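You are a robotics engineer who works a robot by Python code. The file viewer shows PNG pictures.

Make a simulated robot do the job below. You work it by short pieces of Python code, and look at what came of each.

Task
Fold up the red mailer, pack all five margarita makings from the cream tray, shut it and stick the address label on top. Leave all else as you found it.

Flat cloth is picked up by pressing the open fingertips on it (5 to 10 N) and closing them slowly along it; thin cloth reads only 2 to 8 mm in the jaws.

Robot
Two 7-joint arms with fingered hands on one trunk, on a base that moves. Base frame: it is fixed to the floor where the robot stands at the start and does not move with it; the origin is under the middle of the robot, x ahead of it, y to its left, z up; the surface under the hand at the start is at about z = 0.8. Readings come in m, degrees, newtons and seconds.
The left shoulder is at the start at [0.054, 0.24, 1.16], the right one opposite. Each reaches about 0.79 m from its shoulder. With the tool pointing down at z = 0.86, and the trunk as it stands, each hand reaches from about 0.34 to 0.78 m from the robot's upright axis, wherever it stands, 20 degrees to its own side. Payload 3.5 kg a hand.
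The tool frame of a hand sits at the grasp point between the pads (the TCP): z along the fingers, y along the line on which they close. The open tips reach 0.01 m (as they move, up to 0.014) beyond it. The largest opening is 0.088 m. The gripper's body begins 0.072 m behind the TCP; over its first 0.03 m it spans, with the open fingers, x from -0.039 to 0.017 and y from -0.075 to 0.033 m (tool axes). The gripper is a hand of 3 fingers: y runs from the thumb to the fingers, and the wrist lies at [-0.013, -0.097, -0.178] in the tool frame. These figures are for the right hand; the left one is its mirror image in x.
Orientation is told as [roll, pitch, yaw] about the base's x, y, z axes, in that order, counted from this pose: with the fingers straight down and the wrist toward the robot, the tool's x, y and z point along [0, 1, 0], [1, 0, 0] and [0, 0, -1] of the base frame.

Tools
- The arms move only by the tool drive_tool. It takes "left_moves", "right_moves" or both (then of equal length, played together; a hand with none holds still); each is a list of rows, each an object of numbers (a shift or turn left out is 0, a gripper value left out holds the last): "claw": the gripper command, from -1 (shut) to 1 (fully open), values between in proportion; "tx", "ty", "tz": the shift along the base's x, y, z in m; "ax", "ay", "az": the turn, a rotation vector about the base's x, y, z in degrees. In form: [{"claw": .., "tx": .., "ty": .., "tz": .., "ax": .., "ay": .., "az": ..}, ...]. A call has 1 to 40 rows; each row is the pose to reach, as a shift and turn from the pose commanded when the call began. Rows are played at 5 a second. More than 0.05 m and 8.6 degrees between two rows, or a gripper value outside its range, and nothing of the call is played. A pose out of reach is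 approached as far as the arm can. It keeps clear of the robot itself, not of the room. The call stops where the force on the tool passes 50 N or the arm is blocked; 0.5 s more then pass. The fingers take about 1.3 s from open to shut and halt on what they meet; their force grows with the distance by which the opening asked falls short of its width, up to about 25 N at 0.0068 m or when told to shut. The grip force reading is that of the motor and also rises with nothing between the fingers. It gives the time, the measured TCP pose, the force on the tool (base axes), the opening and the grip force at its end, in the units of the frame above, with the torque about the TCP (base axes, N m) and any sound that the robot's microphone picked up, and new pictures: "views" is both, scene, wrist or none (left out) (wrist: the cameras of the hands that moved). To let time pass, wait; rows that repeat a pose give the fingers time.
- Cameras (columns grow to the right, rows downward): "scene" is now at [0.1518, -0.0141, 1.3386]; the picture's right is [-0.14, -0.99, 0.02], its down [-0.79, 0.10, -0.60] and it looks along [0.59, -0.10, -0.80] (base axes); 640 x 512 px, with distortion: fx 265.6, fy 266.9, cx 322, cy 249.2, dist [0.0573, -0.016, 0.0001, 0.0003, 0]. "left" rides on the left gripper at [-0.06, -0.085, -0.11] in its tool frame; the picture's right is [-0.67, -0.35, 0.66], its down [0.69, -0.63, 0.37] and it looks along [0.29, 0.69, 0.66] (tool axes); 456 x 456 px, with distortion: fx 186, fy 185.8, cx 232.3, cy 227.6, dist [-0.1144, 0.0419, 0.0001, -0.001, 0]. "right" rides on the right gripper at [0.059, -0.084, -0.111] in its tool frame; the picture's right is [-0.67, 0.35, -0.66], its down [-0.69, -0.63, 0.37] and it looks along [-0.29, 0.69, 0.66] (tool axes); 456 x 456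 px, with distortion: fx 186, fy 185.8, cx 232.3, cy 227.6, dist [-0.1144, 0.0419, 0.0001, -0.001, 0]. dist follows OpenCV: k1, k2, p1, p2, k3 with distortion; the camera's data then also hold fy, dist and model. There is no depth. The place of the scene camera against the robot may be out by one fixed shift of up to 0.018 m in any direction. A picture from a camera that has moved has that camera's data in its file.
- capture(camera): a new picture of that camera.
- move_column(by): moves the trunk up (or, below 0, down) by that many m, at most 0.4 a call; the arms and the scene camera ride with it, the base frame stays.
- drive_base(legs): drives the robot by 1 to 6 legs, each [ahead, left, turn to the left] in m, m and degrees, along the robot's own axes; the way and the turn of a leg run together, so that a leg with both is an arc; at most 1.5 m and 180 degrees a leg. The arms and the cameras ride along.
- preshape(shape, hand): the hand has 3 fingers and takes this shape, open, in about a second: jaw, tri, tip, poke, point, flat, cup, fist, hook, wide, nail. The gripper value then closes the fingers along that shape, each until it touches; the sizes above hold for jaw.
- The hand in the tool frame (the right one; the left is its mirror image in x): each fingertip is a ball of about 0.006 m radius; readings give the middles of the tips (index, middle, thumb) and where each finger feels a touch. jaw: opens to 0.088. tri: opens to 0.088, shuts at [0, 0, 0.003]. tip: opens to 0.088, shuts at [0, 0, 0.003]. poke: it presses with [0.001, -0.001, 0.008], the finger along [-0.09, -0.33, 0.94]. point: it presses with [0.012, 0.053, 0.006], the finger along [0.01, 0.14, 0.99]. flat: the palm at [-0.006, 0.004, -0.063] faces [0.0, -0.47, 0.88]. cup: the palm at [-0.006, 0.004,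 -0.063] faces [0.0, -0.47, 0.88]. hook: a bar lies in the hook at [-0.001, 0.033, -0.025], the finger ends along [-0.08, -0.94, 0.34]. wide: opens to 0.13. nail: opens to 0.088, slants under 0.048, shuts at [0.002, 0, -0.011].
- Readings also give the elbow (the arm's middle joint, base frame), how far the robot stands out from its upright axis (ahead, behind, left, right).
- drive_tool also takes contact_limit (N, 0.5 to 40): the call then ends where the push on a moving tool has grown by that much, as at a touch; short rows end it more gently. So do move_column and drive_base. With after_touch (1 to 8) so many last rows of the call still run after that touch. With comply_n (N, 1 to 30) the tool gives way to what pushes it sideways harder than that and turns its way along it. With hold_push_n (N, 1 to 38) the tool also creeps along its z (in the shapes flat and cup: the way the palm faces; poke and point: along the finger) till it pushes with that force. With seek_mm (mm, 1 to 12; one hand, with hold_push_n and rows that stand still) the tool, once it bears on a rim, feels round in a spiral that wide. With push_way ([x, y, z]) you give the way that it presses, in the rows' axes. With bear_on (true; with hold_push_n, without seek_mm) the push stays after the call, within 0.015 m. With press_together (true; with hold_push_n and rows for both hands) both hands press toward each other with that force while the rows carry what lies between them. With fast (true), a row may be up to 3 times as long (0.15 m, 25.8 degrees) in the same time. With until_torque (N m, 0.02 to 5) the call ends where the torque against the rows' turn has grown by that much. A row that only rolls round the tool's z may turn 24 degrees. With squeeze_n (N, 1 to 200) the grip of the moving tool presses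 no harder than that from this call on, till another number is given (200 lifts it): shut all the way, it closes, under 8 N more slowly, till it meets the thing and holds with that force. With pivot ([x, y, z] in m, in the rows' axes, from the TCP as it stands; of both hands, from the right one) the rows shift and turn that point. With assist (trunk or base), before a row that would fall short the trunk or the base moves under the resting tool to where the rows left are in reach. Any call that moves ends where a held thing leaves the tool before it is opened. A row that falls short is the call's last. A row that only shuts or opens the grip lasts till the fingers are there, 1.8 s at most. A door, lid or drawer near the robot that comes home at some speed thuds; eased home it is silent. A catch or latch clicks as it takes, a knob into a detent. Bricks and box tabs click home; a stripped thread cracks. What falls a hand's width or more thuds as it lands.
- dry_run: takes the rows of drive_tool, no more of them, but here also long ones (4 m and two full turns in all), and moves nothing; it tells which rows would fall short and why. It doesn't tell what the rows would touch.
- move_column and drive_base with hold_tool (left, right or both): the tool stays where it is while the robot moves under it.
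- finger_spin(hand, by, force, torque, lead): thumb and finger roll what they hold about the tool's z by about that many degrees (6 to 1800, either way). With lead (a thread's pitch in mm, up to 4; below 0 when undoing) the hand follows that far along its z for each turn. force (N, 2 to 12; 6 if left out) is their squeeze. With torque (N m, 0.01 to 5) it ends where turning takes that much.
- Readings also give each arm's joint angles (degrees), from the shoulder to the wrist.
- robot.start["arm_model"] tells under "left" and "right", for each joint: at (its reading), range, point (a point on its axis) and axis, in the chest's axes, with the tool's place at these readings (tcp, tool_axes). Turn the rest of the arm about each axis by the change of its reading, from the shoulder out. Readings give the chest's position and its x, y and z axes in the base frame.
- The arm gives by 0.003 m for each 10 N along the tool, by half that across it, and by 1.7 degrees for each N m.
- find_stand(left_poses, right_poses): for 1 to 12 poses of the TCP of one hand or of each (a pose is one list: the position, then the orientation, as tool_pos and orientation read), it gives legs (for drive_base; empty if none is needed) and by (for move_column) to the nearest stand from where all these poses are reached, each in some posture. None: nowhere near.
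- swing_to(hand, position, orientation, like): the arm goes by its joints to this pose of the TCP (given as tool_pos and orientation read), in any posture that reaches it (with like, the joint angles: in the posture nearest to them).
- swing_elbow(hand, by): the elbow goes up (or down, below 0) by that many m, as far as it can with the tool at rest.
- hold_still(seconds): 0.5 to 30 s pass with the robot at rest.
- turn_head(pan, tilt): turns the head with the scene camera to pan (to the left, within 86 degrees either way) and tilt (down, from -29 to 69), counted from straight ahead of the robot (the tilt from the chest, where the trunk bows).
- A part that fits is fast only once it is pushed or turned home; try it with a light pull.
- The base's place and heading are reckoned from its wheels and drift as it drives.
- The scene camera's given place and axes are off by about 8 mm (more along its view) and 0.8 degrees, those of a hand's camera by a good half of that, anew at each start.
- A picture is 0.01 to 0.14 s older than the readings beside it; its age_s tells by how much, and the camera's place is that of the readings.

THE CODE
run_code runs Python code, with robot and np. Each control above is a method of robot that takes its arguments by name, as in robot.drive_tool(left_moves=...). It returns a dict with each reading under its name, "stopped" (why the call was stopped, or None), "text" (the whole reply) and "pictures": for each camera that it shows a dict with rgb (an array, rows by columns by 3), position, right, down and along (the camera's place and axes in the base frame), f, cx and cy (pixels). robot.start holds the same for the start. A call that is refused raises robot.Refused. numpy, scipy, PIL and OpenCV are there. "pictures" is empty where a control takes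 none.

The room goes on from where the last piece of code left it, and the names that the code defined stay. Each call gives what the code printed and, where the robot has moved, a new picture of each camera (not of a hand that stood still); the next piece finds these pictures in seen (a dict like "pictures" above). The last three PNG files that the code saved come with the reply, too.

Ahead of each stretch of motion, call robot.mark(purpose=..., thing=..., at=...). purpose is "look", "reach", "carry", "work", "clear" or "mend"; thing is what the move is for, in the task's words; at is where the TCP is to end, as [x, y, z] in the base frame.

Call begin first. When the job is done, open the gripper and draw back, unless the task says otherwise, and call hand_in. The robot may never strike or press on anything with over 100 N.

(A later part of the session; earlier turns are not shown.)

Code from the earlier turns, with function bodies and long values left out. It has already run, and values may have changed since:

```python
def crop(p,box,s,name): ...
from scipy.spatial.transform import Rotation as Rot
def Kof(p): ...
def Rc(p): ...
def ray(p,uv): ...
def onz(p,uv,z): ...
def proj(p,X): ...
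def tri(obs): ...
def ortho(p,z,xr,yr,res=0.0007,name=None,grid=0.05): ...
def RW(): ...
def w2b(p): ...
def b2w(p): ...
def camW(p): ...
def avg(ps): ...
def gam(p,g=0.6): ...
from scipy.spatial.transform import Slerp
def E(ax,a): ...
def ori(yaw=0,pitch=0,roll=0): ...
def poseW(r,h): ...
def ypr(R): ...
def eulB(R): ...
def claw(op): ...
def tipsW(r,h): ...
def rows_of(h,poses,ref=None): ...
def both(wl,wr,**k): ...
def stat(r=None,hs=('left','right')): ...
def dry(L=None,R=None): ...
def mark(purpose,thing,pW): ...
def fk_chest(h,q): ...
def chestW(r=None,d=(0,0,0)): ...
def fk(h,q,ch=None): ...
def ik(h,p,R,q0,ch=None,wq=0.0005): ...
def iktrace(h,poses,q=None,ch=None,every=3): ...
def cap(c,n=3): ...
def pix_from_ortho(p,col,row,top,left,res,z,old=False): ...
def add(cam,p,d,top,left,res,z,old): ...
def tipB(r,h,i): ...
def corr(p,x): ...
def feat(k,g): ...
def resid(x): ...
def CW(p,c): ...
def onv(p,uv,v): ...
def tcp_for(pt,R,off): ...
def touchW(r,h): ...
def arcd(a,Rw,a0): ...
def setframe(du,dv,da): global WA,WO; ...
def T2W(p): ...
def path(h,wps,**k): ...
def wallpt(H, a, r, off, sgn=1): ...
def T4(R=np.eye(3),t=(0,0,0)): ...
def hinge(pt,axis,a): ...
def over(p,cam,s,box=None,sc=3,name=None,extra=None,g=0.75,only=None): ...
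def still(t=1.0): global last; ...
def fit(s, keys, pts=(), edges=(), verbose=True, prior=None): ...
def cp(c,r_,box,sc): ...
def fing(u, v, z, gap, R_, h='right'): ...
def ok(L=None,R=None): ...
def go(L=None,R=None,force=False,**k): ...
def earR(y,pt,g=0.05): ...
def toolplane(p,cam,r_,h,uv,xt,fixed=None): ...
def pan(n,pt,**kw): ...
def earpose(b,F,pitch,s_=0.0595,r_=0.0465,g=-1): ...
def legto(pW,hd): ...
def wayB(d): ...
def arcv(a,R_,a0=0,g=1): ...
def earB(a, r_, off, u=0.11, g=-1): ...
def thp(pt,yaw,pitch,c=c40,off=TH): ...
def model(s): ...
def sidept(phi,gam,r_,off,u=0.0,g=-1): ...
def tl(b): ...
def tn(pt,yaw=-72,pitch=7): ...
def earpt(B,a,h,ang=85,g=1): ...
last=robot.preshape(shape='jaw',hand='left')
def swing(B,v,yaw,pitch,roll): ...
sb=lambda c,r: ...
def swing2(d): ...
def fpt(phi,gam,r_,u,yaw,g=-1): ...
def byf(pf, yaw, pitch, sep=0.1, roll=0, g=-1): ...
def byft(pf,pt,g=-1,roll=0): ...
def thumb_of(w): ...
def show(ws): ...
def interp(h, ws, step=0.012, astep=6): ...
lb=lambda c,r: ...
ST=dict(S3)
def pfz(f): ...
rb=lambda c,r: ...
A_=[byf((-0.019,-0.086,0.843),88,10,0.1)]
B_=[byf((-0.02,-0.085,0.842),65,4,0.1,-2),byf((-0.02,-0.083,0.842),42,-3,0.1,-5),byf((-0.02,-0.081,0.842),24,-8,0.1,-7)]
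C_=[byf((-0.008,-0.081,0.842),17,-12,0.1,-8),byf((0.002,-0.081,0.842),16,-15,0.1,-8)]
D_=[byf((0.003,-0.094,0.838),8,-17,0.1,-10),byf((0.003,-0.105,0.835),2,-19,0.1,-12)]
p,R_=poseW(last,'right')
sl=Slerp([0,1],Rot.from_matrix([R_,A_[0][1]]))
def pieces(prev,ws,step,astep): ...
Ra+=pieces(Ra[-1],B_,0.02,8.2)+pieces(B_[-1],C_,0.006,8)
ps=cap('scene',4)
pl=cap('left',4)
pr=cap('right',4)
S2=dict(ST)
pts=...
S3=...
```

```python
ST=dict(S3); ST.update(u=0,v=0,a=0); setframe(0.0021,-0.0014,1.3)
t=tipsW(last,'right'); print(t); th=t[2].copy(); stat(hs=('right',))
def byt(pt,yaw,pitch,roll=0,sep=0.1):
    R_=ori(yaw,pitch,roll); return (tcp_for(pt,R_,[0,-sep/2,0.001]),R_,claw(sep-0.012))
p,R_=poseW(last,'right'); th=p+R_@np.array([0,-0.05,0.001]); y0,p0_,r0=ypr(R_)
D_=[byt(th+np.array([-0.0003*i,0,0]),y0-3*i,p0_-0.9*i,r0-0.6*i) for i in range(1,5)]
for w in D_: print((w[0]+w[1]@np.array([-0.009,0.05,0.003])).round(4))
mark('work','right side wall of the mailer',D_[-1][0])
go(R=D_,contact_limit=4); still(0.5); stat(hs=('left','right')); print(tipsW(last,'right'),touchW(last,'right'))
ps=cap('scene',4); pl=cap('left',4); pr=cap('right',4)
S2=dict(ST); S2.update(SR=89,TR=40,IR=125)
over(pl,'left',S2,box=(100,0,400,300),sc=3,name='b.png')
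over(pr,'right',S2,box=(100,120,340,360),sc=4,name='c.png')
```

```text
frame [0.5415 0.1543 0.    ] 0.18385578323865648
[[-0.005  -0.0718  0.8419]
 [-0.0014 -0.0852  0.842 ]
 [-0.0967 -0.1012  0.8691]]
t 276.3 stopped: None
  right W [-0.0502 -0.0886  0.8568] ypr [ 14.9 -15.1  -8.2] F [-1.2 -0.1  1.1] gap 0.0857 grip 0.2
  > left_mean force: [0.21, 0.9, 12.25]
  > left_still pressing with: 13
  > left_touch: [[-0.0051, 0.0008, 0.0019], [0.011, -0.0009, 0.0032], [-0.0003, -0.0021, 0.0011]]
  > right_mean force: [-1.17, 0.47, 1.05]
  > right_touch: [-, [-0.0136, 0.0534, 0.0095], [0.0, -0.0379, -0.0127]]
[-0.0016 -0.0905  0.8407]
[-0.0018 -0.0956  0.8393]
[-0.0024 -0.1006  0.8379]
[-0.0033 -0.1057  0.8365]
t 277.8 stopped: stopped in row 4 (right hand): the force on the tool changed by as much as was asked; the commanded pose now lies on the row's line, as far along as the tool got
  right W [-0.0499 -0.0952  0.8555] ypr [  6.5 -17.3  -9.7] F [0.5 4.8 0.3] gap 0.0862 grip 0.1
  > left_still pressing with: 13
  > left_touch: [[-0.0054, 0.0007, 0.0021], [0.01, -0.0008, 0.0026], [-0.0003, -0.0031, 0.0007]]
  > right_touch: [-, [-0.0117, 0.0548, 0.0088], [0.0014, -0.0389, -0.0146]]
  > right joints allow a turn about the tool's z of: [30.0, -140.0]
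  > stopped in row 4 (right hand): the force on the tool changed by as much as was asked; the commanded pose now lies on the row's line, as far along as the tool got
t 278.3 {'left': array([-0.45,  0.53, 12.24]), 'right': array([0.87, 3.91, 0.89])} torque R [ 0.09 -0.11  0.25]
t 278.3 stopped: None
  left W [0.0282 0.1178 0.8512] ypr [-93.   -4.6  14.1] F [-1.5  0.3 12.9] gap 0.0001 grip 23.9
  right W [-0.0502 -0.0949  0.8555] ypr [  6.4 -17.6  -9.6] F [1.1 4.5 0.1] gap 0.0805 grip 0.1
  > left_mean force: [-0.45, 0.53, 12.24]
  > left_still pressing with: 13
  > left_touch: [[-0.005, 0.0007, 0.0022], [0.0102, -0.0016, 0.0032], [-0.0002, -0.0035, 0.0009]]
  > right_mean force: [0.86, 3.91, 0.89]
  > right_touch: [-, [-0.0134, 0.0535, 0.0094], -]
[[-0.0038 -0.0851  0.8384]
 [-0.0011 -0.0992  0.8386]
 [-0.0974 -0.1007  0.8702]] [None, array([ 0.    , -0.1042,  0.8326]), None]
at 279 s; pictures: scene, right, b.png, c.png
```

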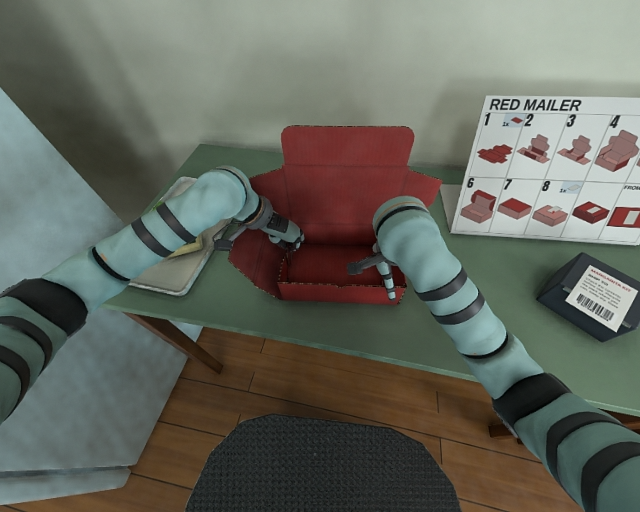

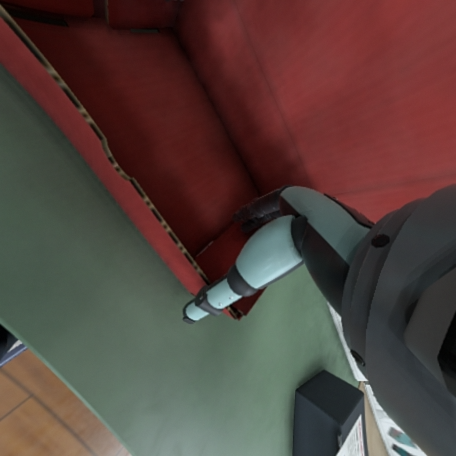

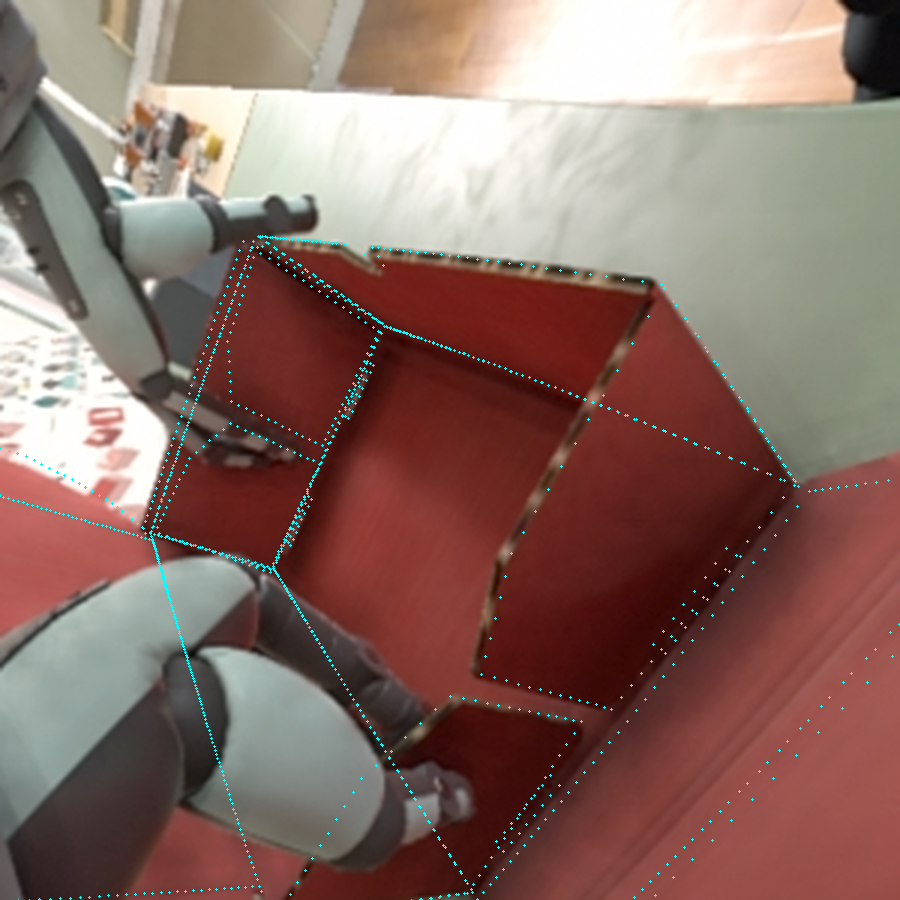

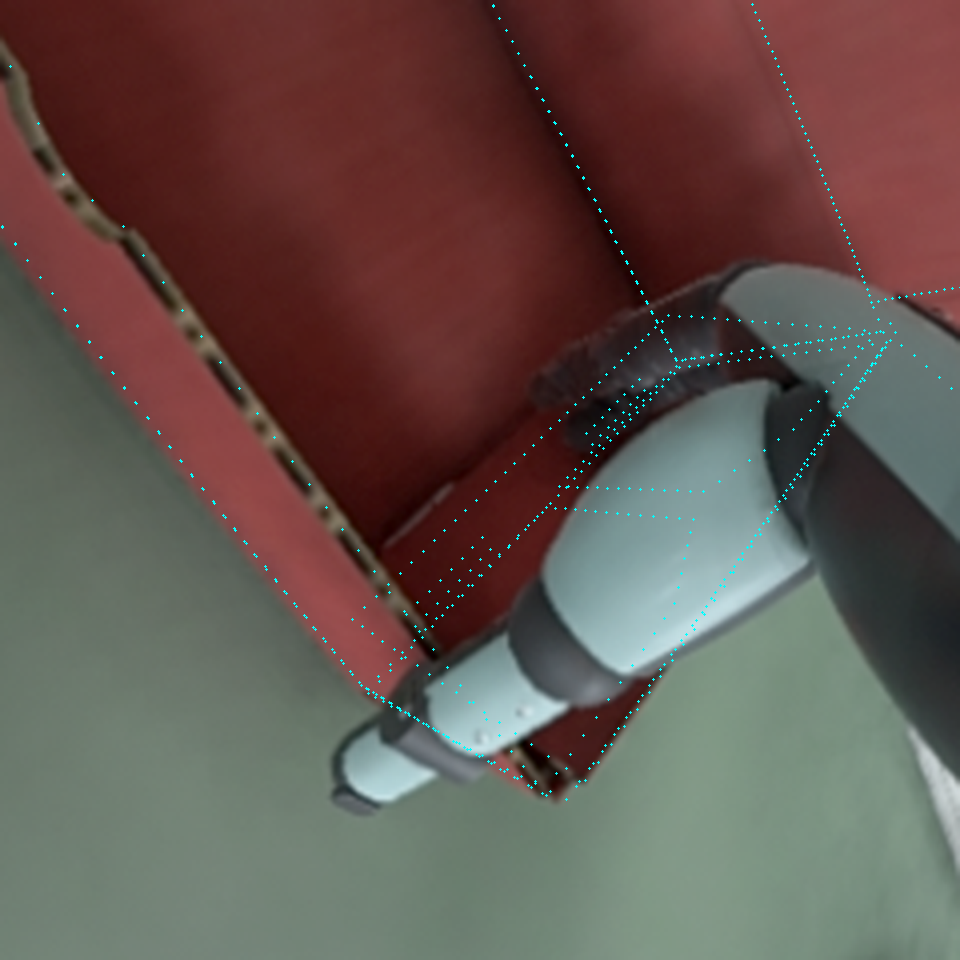

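```python
p,R_=poseW(last,'right'); y0,p0_,r0=ypr(R_)
pm=p+R_@np.array([-0.009,0.05,0.003]); print(pm)   # middle fingertip as commanded
def bym(pm,yaw,pitch,roll,sep):
    R_=ori(yaw,pitch,roll); return (tcp_for(pm,R_,[-0.009,sep/2,0.003]),R_,claw(sep-0.011))
ws=[bym(pm+np.array([-0.026,0,0]),12,-16,-9,0.071),bym(pm+np.array([-0.026,0,0]),35,-10,-6,0.071),bym(pm+np.array([-0.024,0,0]),60,-2,-3,0.069),bym(pm+np.array([-0.022,0,0]),88,7,0,0.062)]
for w in ws: print(w[0].round(3),(w[0]+w[1]@np.array([0,-((w[2]+1)/2*0.088+0.011)/2,0.003])).round(3))
Ra=pieces((p,R_,0.97),ws[:1],0.0025,8)+pieces(ws[0],ws[1:],0.02,7)
print(len(Ra))
mark('work','right side wall of the mailer',Ra[-1][0])
go(R=Ra,hold_push_n=4,push_way=wayB([0,-1,0])); still(0.5); stat(hs=('left','right')); print(tipsW(last,'right'),touchW(last,'right'),last['right_fingertips'])
ps=cap('scene',4); pl=cap('left',4); pr=cap('right',4)
S2=dict(ST); S2.update(SR=89,TR=35,IR=123)
over(ps,'scene',S2,box=(200,90,470,330),sc=4,name='a.png')
over(pl,'left',S2,box=(100,0,400,300),sc=3,name='b.png')
over(pr,'right',S2,box=(100,120,340,360),sc=4,name='c.png')
```

```text
[-0.0022 -0.099   0.839 ]
[-0.063 -0.097  0.85 ] [-0.097 -0.105  0.857]
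[-0.062 -0.111  0.847] [-0.091 -0.132  0.85 ]
[-0.051 -0.124  0.843] [-0.069 -0.154  0.841]
[-0.034 -0.13   0.838] [-0.035 -0.16   0.831]
19
t 281.1 stopped: stopped in row 9 (right hand): the held thing left the tool; the commanded pose is now the measured one
  right W [-0.0627 -0.101   0.8496] ypr [ 19.3 -14.3  -7.9] F [0.6 1.5 0.6] gap 0.0592 grip 0.1
  > left_still pressing with: 13
  > left_touch: [[-0.0051, 0.0008, 0.0019], [0.0093, -0.0006, 0.0034], [0.0014, -0.0029, 0.0007]]
  > right_touch: [-, [-0.0135, 0.0388, 0.0104], -]
  > right joints allow a turn about the tool's z of: [50.0, -140.0]
  > stopped in row 9 (right hand): the held thing left the tool; the commanded pose is now the measured one
t 281.7 {'left': array([-1.41,  1.27, 12.64]), 'right': array([0.09, 0.98, 1.3 ])} torque R [-0.   -0.01  0.09]
t 281.7 stopped: None
  left W [0.0278 0.1169 0.8508] ypr [-93.   -4.6  14.1] F [-2.1  0.9 14.2] gap 0.0001 grip 23.9
  right W [-0.0625 -0.101   0.8499] ypr [ 19.3 -14.3  -7.9] F [0.4 1.  0.5] gap 0.0624 grip 0.1
  > left_mean force: [-1.41, 1.27, 12.64]
  > left_still pressing with: 13
  > left_touch: [[-0.0047, 0.0007, 0.0018], [0.0105, -0.0011, 0.0024], [0.0011, -0.0036, 0.0006]]
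  > right_mean force: [0.09, 0.98, 1.3]
  > right_touch: [-, [-0.0131, 0.0421, 0.0097], -]
[[-0.0313 -0.0862  0.836 ]
 [-0.0223 -0.098   0.8376]
 [-0.097  -0.1136  0.8563]] [None, array([-0.0211, -0.1017,  0.8319]), None] [[0.0043, 0.0367, 0.0044], [-0.0101, 0.0408, 0.0037], [-0.0001, -0.0371, 0.0029]]
at 282 s; pictures: scene, right, a.png, b.png, c.png
```

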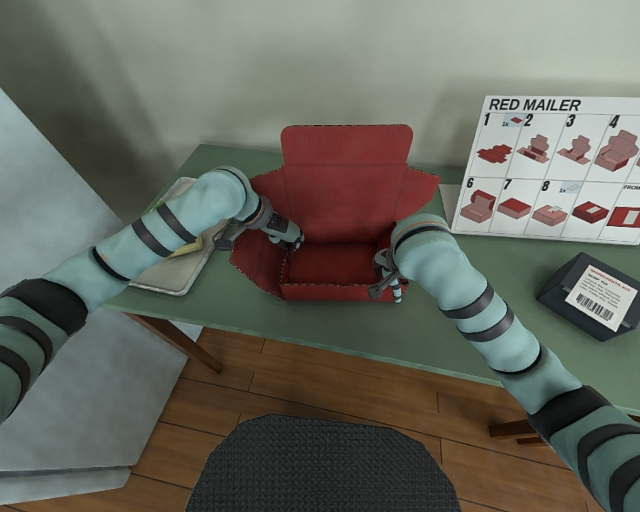

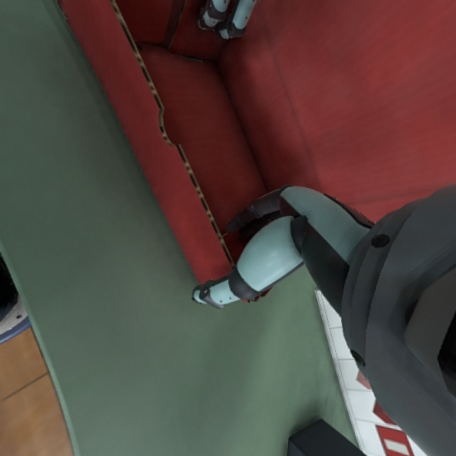

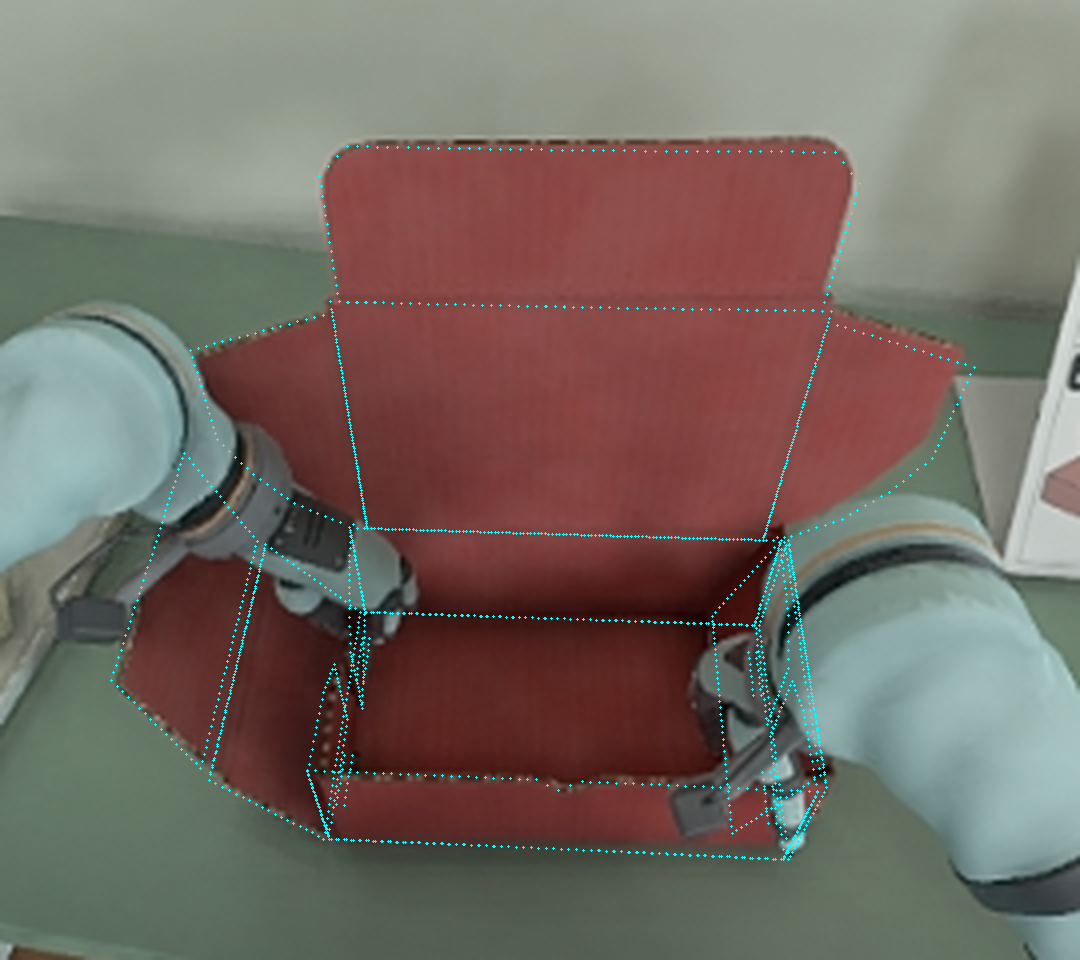

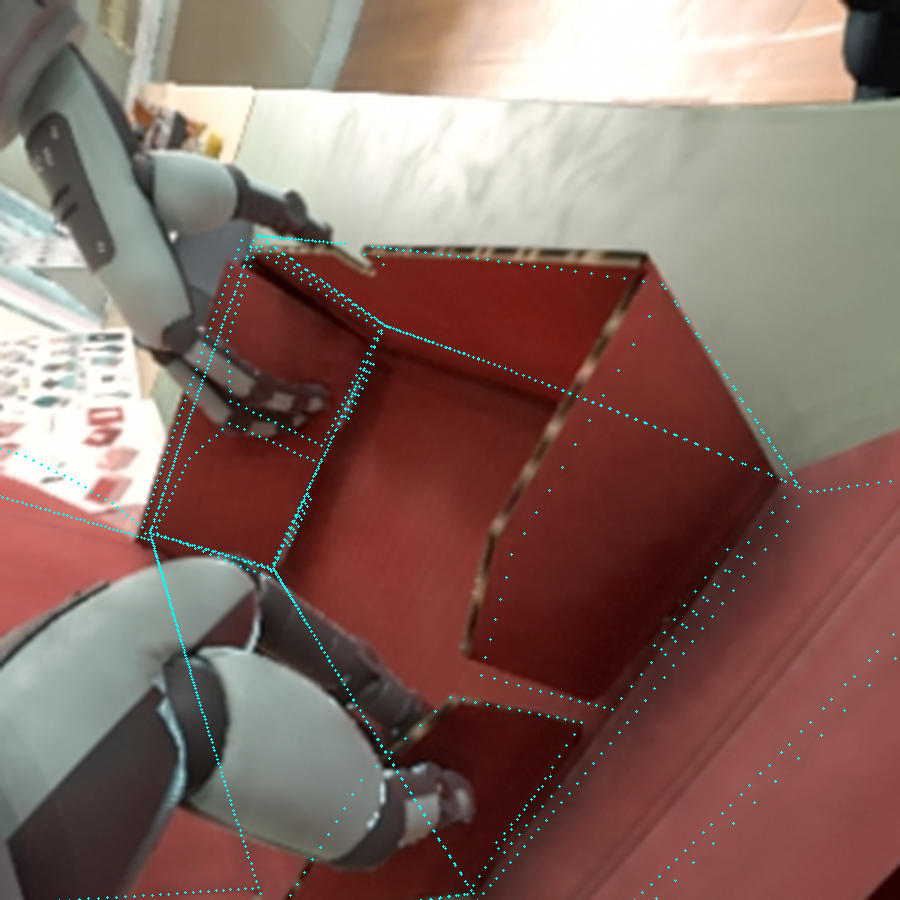

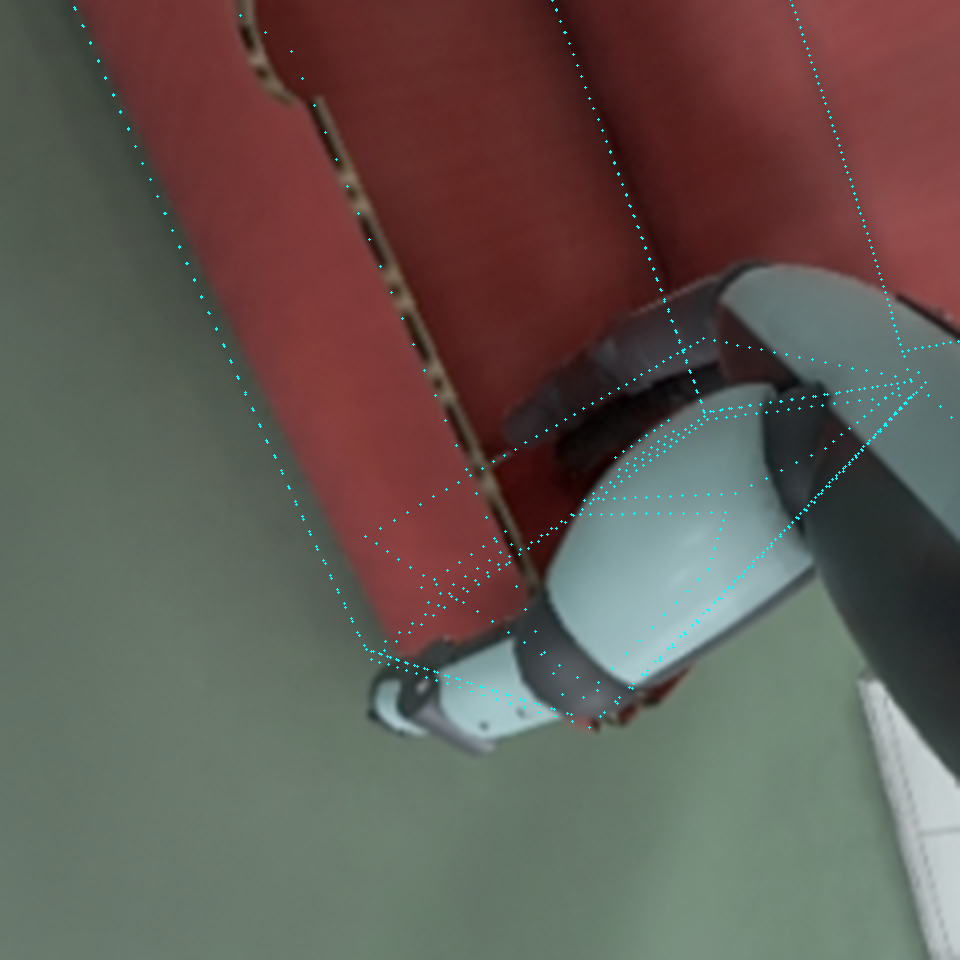

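```python
pts=[(pl,'left','F',5,lb(648,258)),(pl,'left','F',6,lb(786,472)),(ps,'scene','F',5,sb(314,774)),(ps,'scene','lid',2,sb(328,299)),(ps,'scene','lid',1,sb(832,297)),(pr,'right','F',0,rb(393,648)),(pl,'left','SR',2,lb(134,538)),(pl,'left','FL',2,lb(467,655)),(pr,'right','F',2,rb(318,98)),(pl,'left','F',4,lb(364,250))]
S3=fit(S2,['F','u','v','a','FL','B'],pts=pts,edges=[(pr,'right','F',1,2,rb(535,582)),(pr,'right','F',0,6,rb(215,320)),(pr,'right','F',0,6,rb(110,50))])
over(pr,'right',S3,box=(100,120,340,360),sc=4,name='c.png')
over(pl,'left',S3,box=(100,0,400,300),sc=3,name='b.png')
over(ps,'scene',S3,box=(200,90,470,330),sc=4,name='a.png')
```

```text
{'F': 87.0606, 'u': 0.0026, 'v': -0.0033, 'a': 1.8899, 'FL': 91.0438, 'B': 90.5945} res [-1.2  0.6 -1.6 -0.   0.7  0.2  0.6 -0.  -0.7  0.3  0.4  1.1  3.8  1.   1.4 -1.3 -1.  -2.5 -0.6 -1.1 -0.2 -2.5  2. ]
at 282 s; pictures: c.png, b.png, a.png
```

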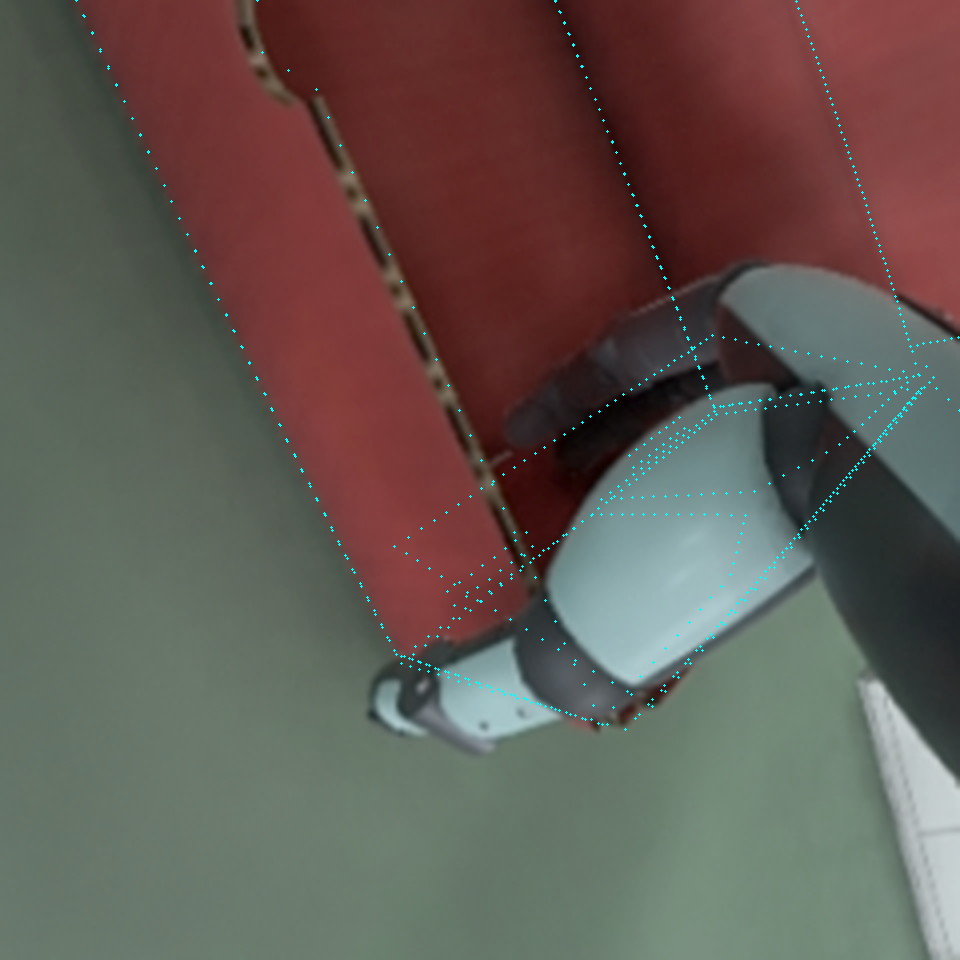

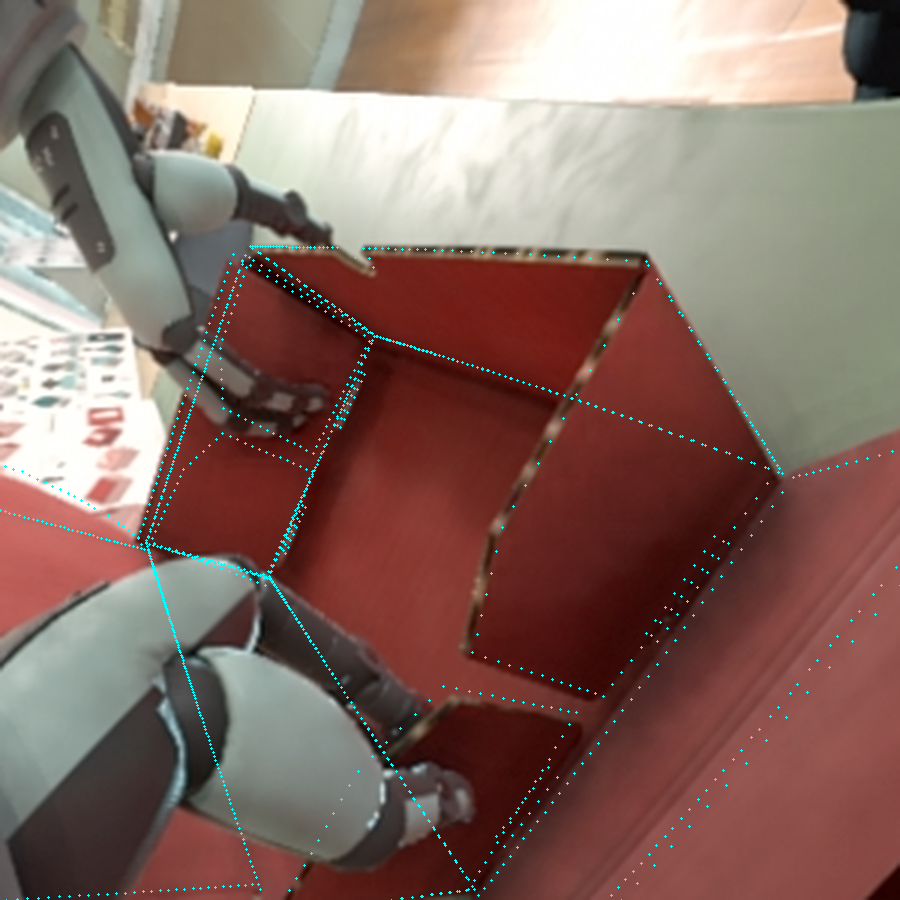

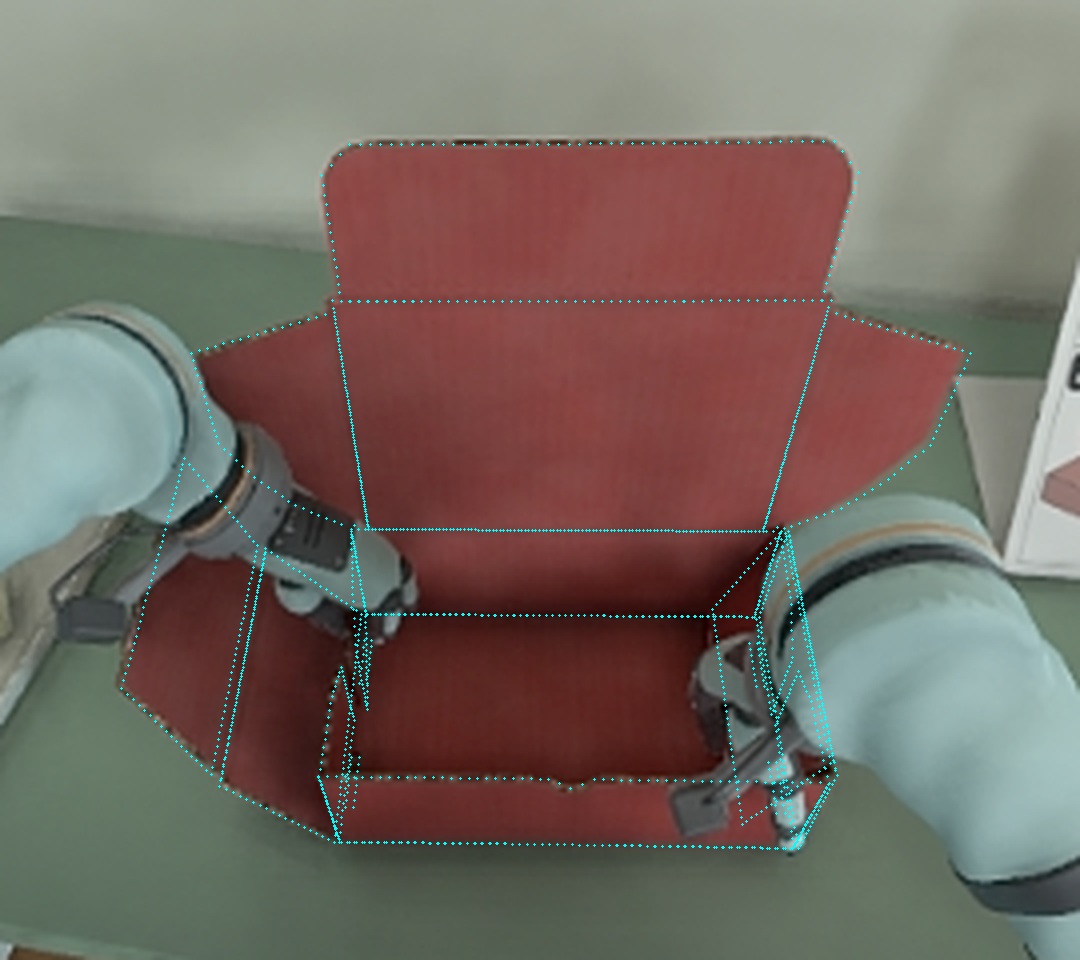

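```python
ST=dict(S3); ST.update(u=0,v=0,a=0); setframe(0.0026,-0.0033,1.89)
p,R_=poseW(last,'right'); y0,p0_,r0=ypr(R_); print(p,ypr(R_),tipsW(last,'right'))
pm=np.array([-0.030,-0.0965,0.838]); print(p+R_@np.array([-0.009,0.0365,0.003]))
ws=[bym(pm+[0,0.001,0],24,-13,-7.5,0.073),bym(pm,40,-9,-5.5,0.073),bym(pm+[0.002,0,0],62,-2,-3,0.072),bym(pm+[0.005,0,0],88,7,0,0.072)]
ws=[(w[0],w[1],claw(0.06)) for w in ws]
for w in ws: print(w[0].round(3),(w[0]+w[1]@np.array([0,-0.0365,0.003])).round(3))
Ra=[(q[0],q[1]) for q in pieces((p,R_,claw(0.06)),ws,0.02,7.5)]
print(len(Ra))
mark('work','right side wall of the mailer',Ra[-1][0])
go(R=Ra,hold_push_n=2.5,push_way=wayB([0,-1,0])); still(0.5); stat(hs=('left','right')); print(tipsW(last,'right'),touchW(last,'right'),last['right_fingertips'])
ps=cap('scene',4); pl=cap('left',4); pr=cap('right',4)
S2=dict(ST)
over(ps,'scene',S2,box=(200,90,470,330),sc=4,name='a.png')
over(pl,'left',S2,box=(100,0,400,300),sc=3,name='b.png')
over(pr,'right',S2,box=(100,120,340,360),sc=4,name='c.png')
```

```text
frame [0.5441 0.151  0.    ] 2.073855783238656
[-0.0683 -0.0955  0.8499] [ 17.4261 -14.3     -7.9   ] [[-0.0366 -0.0817  0.836 ]
 [-0.028  -0.0939  0.8376]
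 [-0.1031 -0.107   0.8563]]
[-0.0322 -0.0939  0.8392]
[-0.066 -0.101  0.848] [-0.099 -0.116  0.853]
[-0.063 -0.112  0.846] [-0.091 -0.136  0.849]
[-0.053 -0.124  0.842] [-0.07  -0.156  0.84 ]
[-0.035 -0.132  0.837] [-0.037 -0.168  0.829]
12
t 284.7 stopped: None
  right W [-0.0354 -0.1218  0.8371] ypr [87.9  7.3  0.2] F [-0.4 -0.2  1. ] gap 0.0609 grip 0.1
  > left_still pressing with: 13
  > left_touch: [[-0.0043, 0.0012, 0.0025], [0.0101, -0.0006, 0.0024], [0.0005, -0.0024, 0.0008]]
  > right_touch: [[0.0046, 0.0316, 0.0062], [-0.0103, 0.0328, 0.0061], -]
  > right joints allow a turn about the tool's z of: [130.0, -210.0]
t 285.2 {'left': array([-1.13,  1.2 , 12.66]), 'right': array([-0.3 ,  1.36,  1.13])} torque R [0.001 0.02  0.03 ]
t 285.2 stopped: None
  left W [0.0291 0.119  0.8508] ypr [-94.9  -4.6  14.2] F [-1.   1.8 12.4] gap 0.0001 grip 24.2
  right W [-0.0349 -0.1216  0.8371] ypr [88.1  7.4  0.2] F [-0.6  2.3  1.1] gap 0.061 grip 0.0
  > left_mean force: [-1.17, 1.16, 12.66]
  > left_still pressing with: 13
  > left_touch: [[-0.0048, 0.0008, 0.0022], [0.0107, -0.0012, 0.0036], [0.0013, -0.0032, 0.0016]]
  > right_mean force: [-0.35, 1.35, 1.13]
  > right_touch: [-, [-0.0098, 0.032, 0.006], -]
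[[-0.038  -0.0845  0.8375]
 [-0.0237 -0.086   0.8383]
 [-0.036  -0.158   0.8294]] [None, array([-0.0241, -0.0895,  0.8352]), None] [[0.0043, 0.0367, 0.0044], [-0.0101, 0.0358, 0.0034], [-0.0001, -0.0371, 0.0029]]
at 285 s; pictures: scene, right, a.png, b.png, c.png
```

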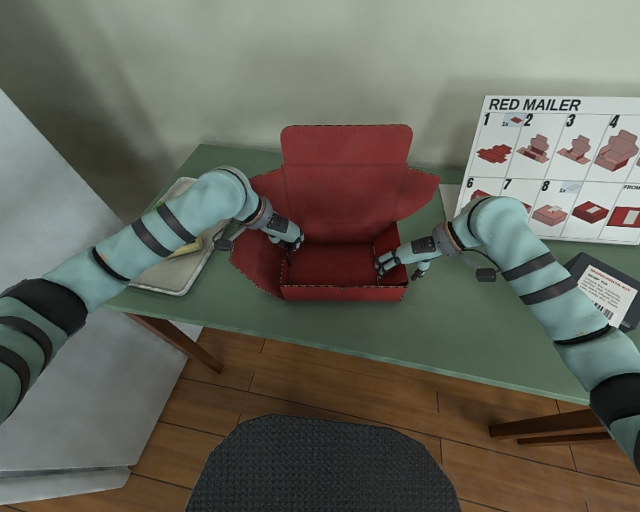

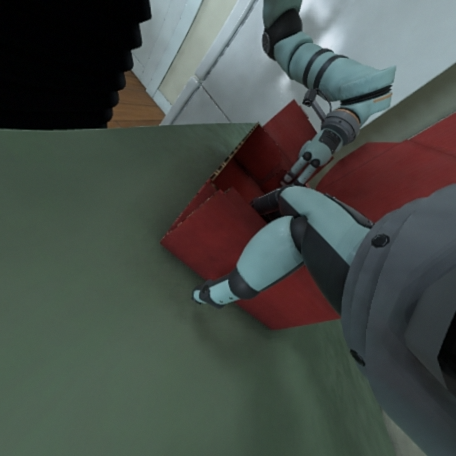

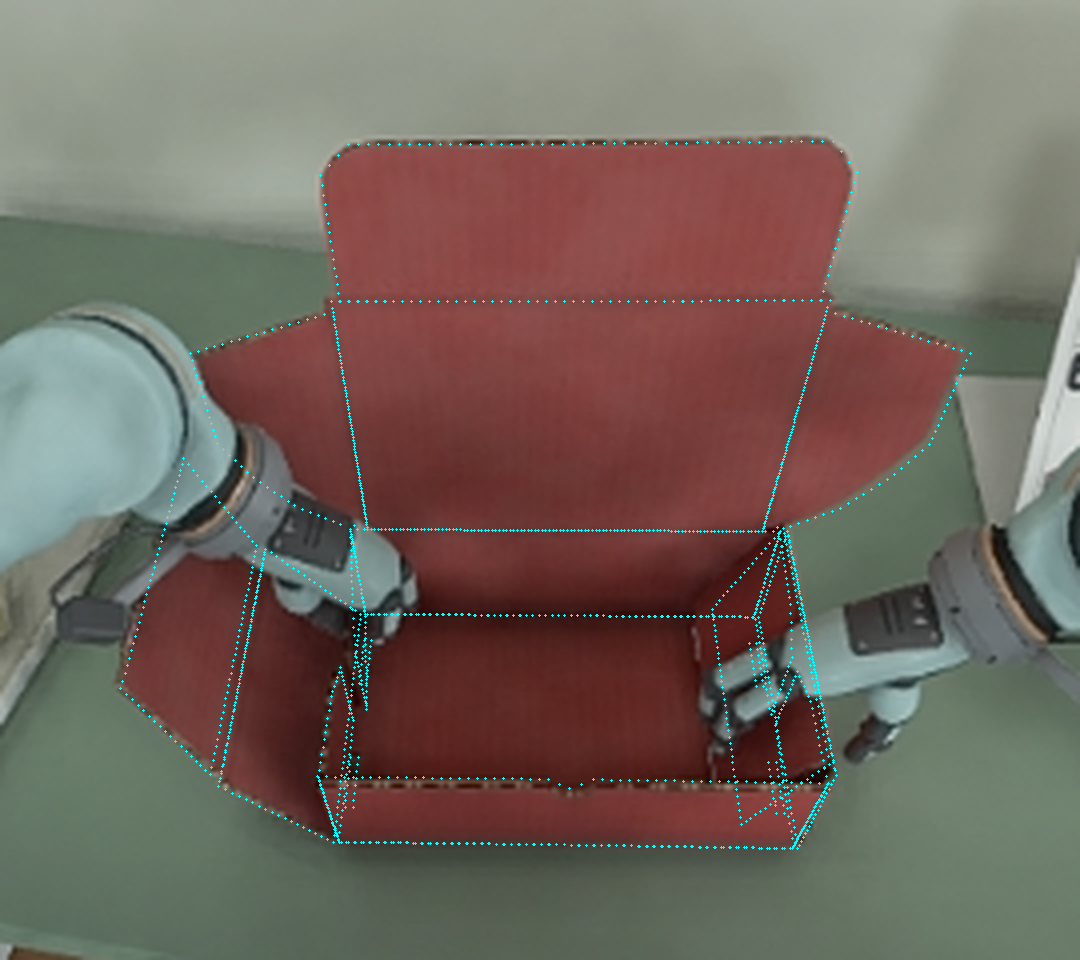

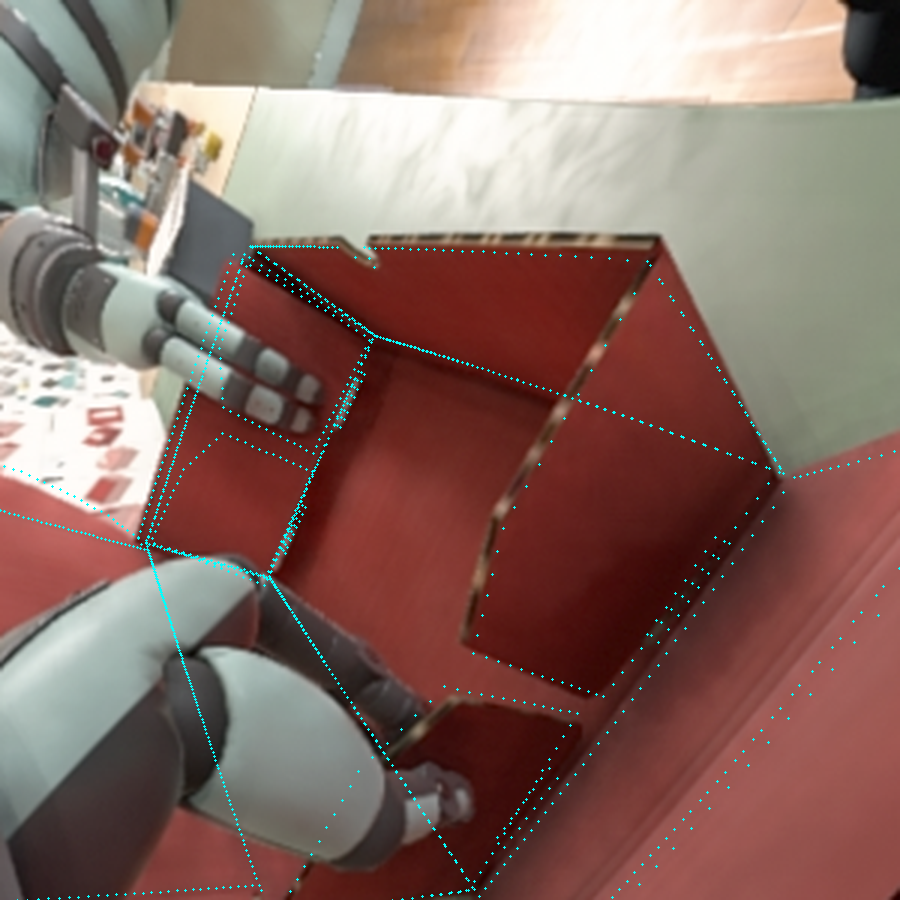

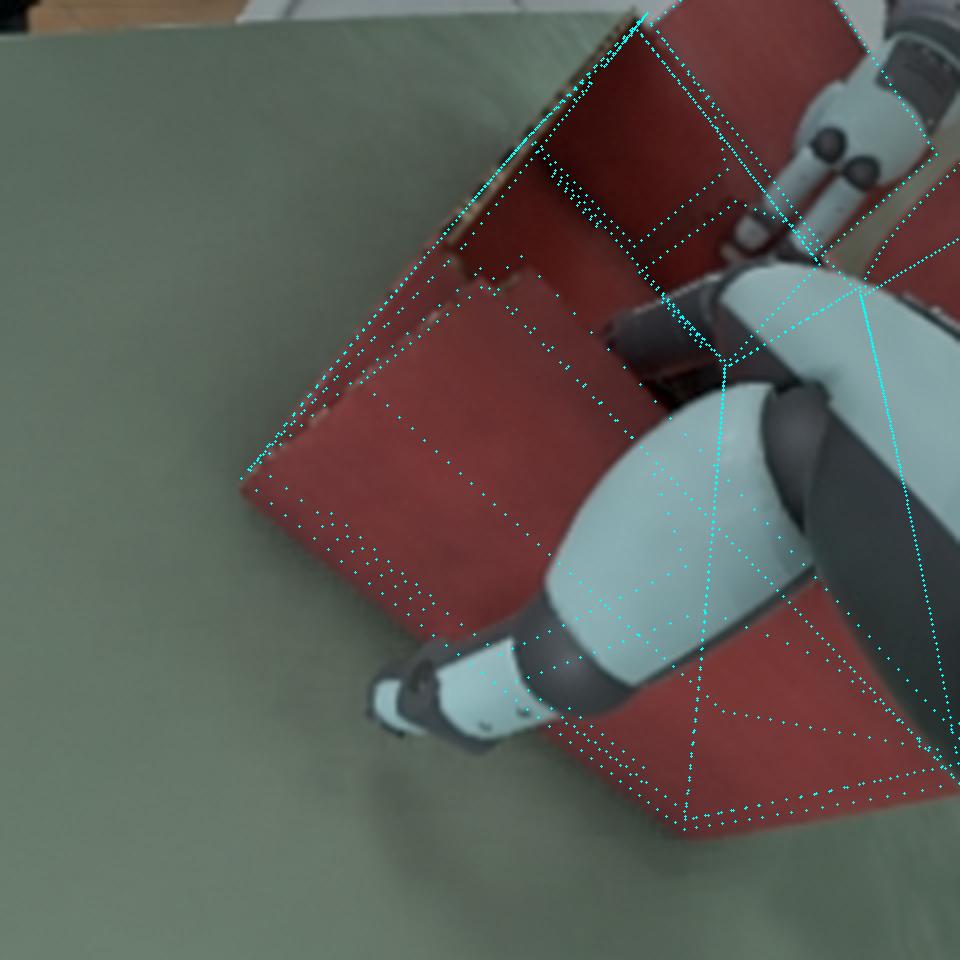

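```python
p,R_=poseW(last,'right')
Ra=[(np.array([-0.034,-0.121,0.836]),ori(89,11),0.1),(np.array([-0.034,-0.118,0.835]),ori(90,14),-0.2),(np.array([-0.034,-0.116,0.835]),ori(90,14),-1),(np.array([-0.034,-0.116,0.835]),ori(90,14),-1)]
mark('work','right side wall of the mailer',Ra[-1][0])
go(R=Ra,squeeze_n=24); still(0.8); stat(hs=('left','right')); print(tipsW(last,'right'),touchW(last,'right'),last['right_fingertips'])
ps=cap('scene',4); pl=cap('left',4); pr=cap('right',4)
over(ps,'scene',S2,box=(200,90,470,330),sc=4,name='a.png')
over(pl,'left',S2,box=(100,0,400,300),sc=3,name='b.png')
crop(gam(pr,0.6),(100,120,340,360),4,'c.png')
```

```text
t 286.6 stopped: None
  right W [-0.0344 -0.1186  0.8335] ypr [89.7 13.5  0.2] F [-1.2 -1.6  0.3] gap 0.0281 grip 24.1
  > left_still pressing with: 13
  > left_touch: [[-0.005, 0.0007, 0.0021], [0.0098, -0.0014, 0.0025], [-0.0005, -0.0028, 0.0005]]
  > right_touch: [[0.0048, 0.0168, 0.0031], [-0.0092, 0.0169, 0.0023], [0.0008, -0.0096, 0.0019]]
  > right joints allow a turn about the tool's z of: [130.0, -200.0]
t 287.5 {'left': array([-0.57,  1.33, 12.35]), 'right': array([-1.15, -4.3 , -0.02])} torque R [-0.139  0.025 -0.01 ]
t 287.5 stopped: None
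  left W [0.0292 0.1185 0.8515] ypr [-94.8  -4.6  14.2] F [-1.3  1.3 12.3] gap 0.0001 grip 23.8
  right W [-0.0345 -0.1186  0.8339] ypr [89.7 13.7  0.1] F [-1.7 -4.7 -0.1] gap 0.0243 grip 24.0
  > left_mean force: [-0.62, 1.31, 12.35]
  > left_still pressing with: 13
  > left_touch: [[-0.0056, 0.0005, 0.0022], [0.0097, -0.0014, 0.0026], [0.0017, -0.0036, 0.0005]]
  > right_mean force: [-0.99, -4.34, -0.02]
  > right_touch: [[0.0059, 0.0157, 0.0032], [-0.0088, 0.0163, 0.0033], [0.0011, -0.0088, 0.0019]]
[[-0.0402 -0.0987  0.8354]
 [-0.0256 -0.0991  0.8361]
 [-0.0357 -0.1313  0.8301]] [array([-0.0404, -0.1026,  0.8345]), array([-0.0257, -0.1021,  0.8345]), array([-0.0357, -0.1267,  0.83  ])] [[0.0058, 0.0197, 0.0033], [-0.0088, 0.0195, 0.0025], [0.0011, -0.0132, 0.0007]]
at 288 s; pictures: scene, right, a.png, b.png, c.png
```

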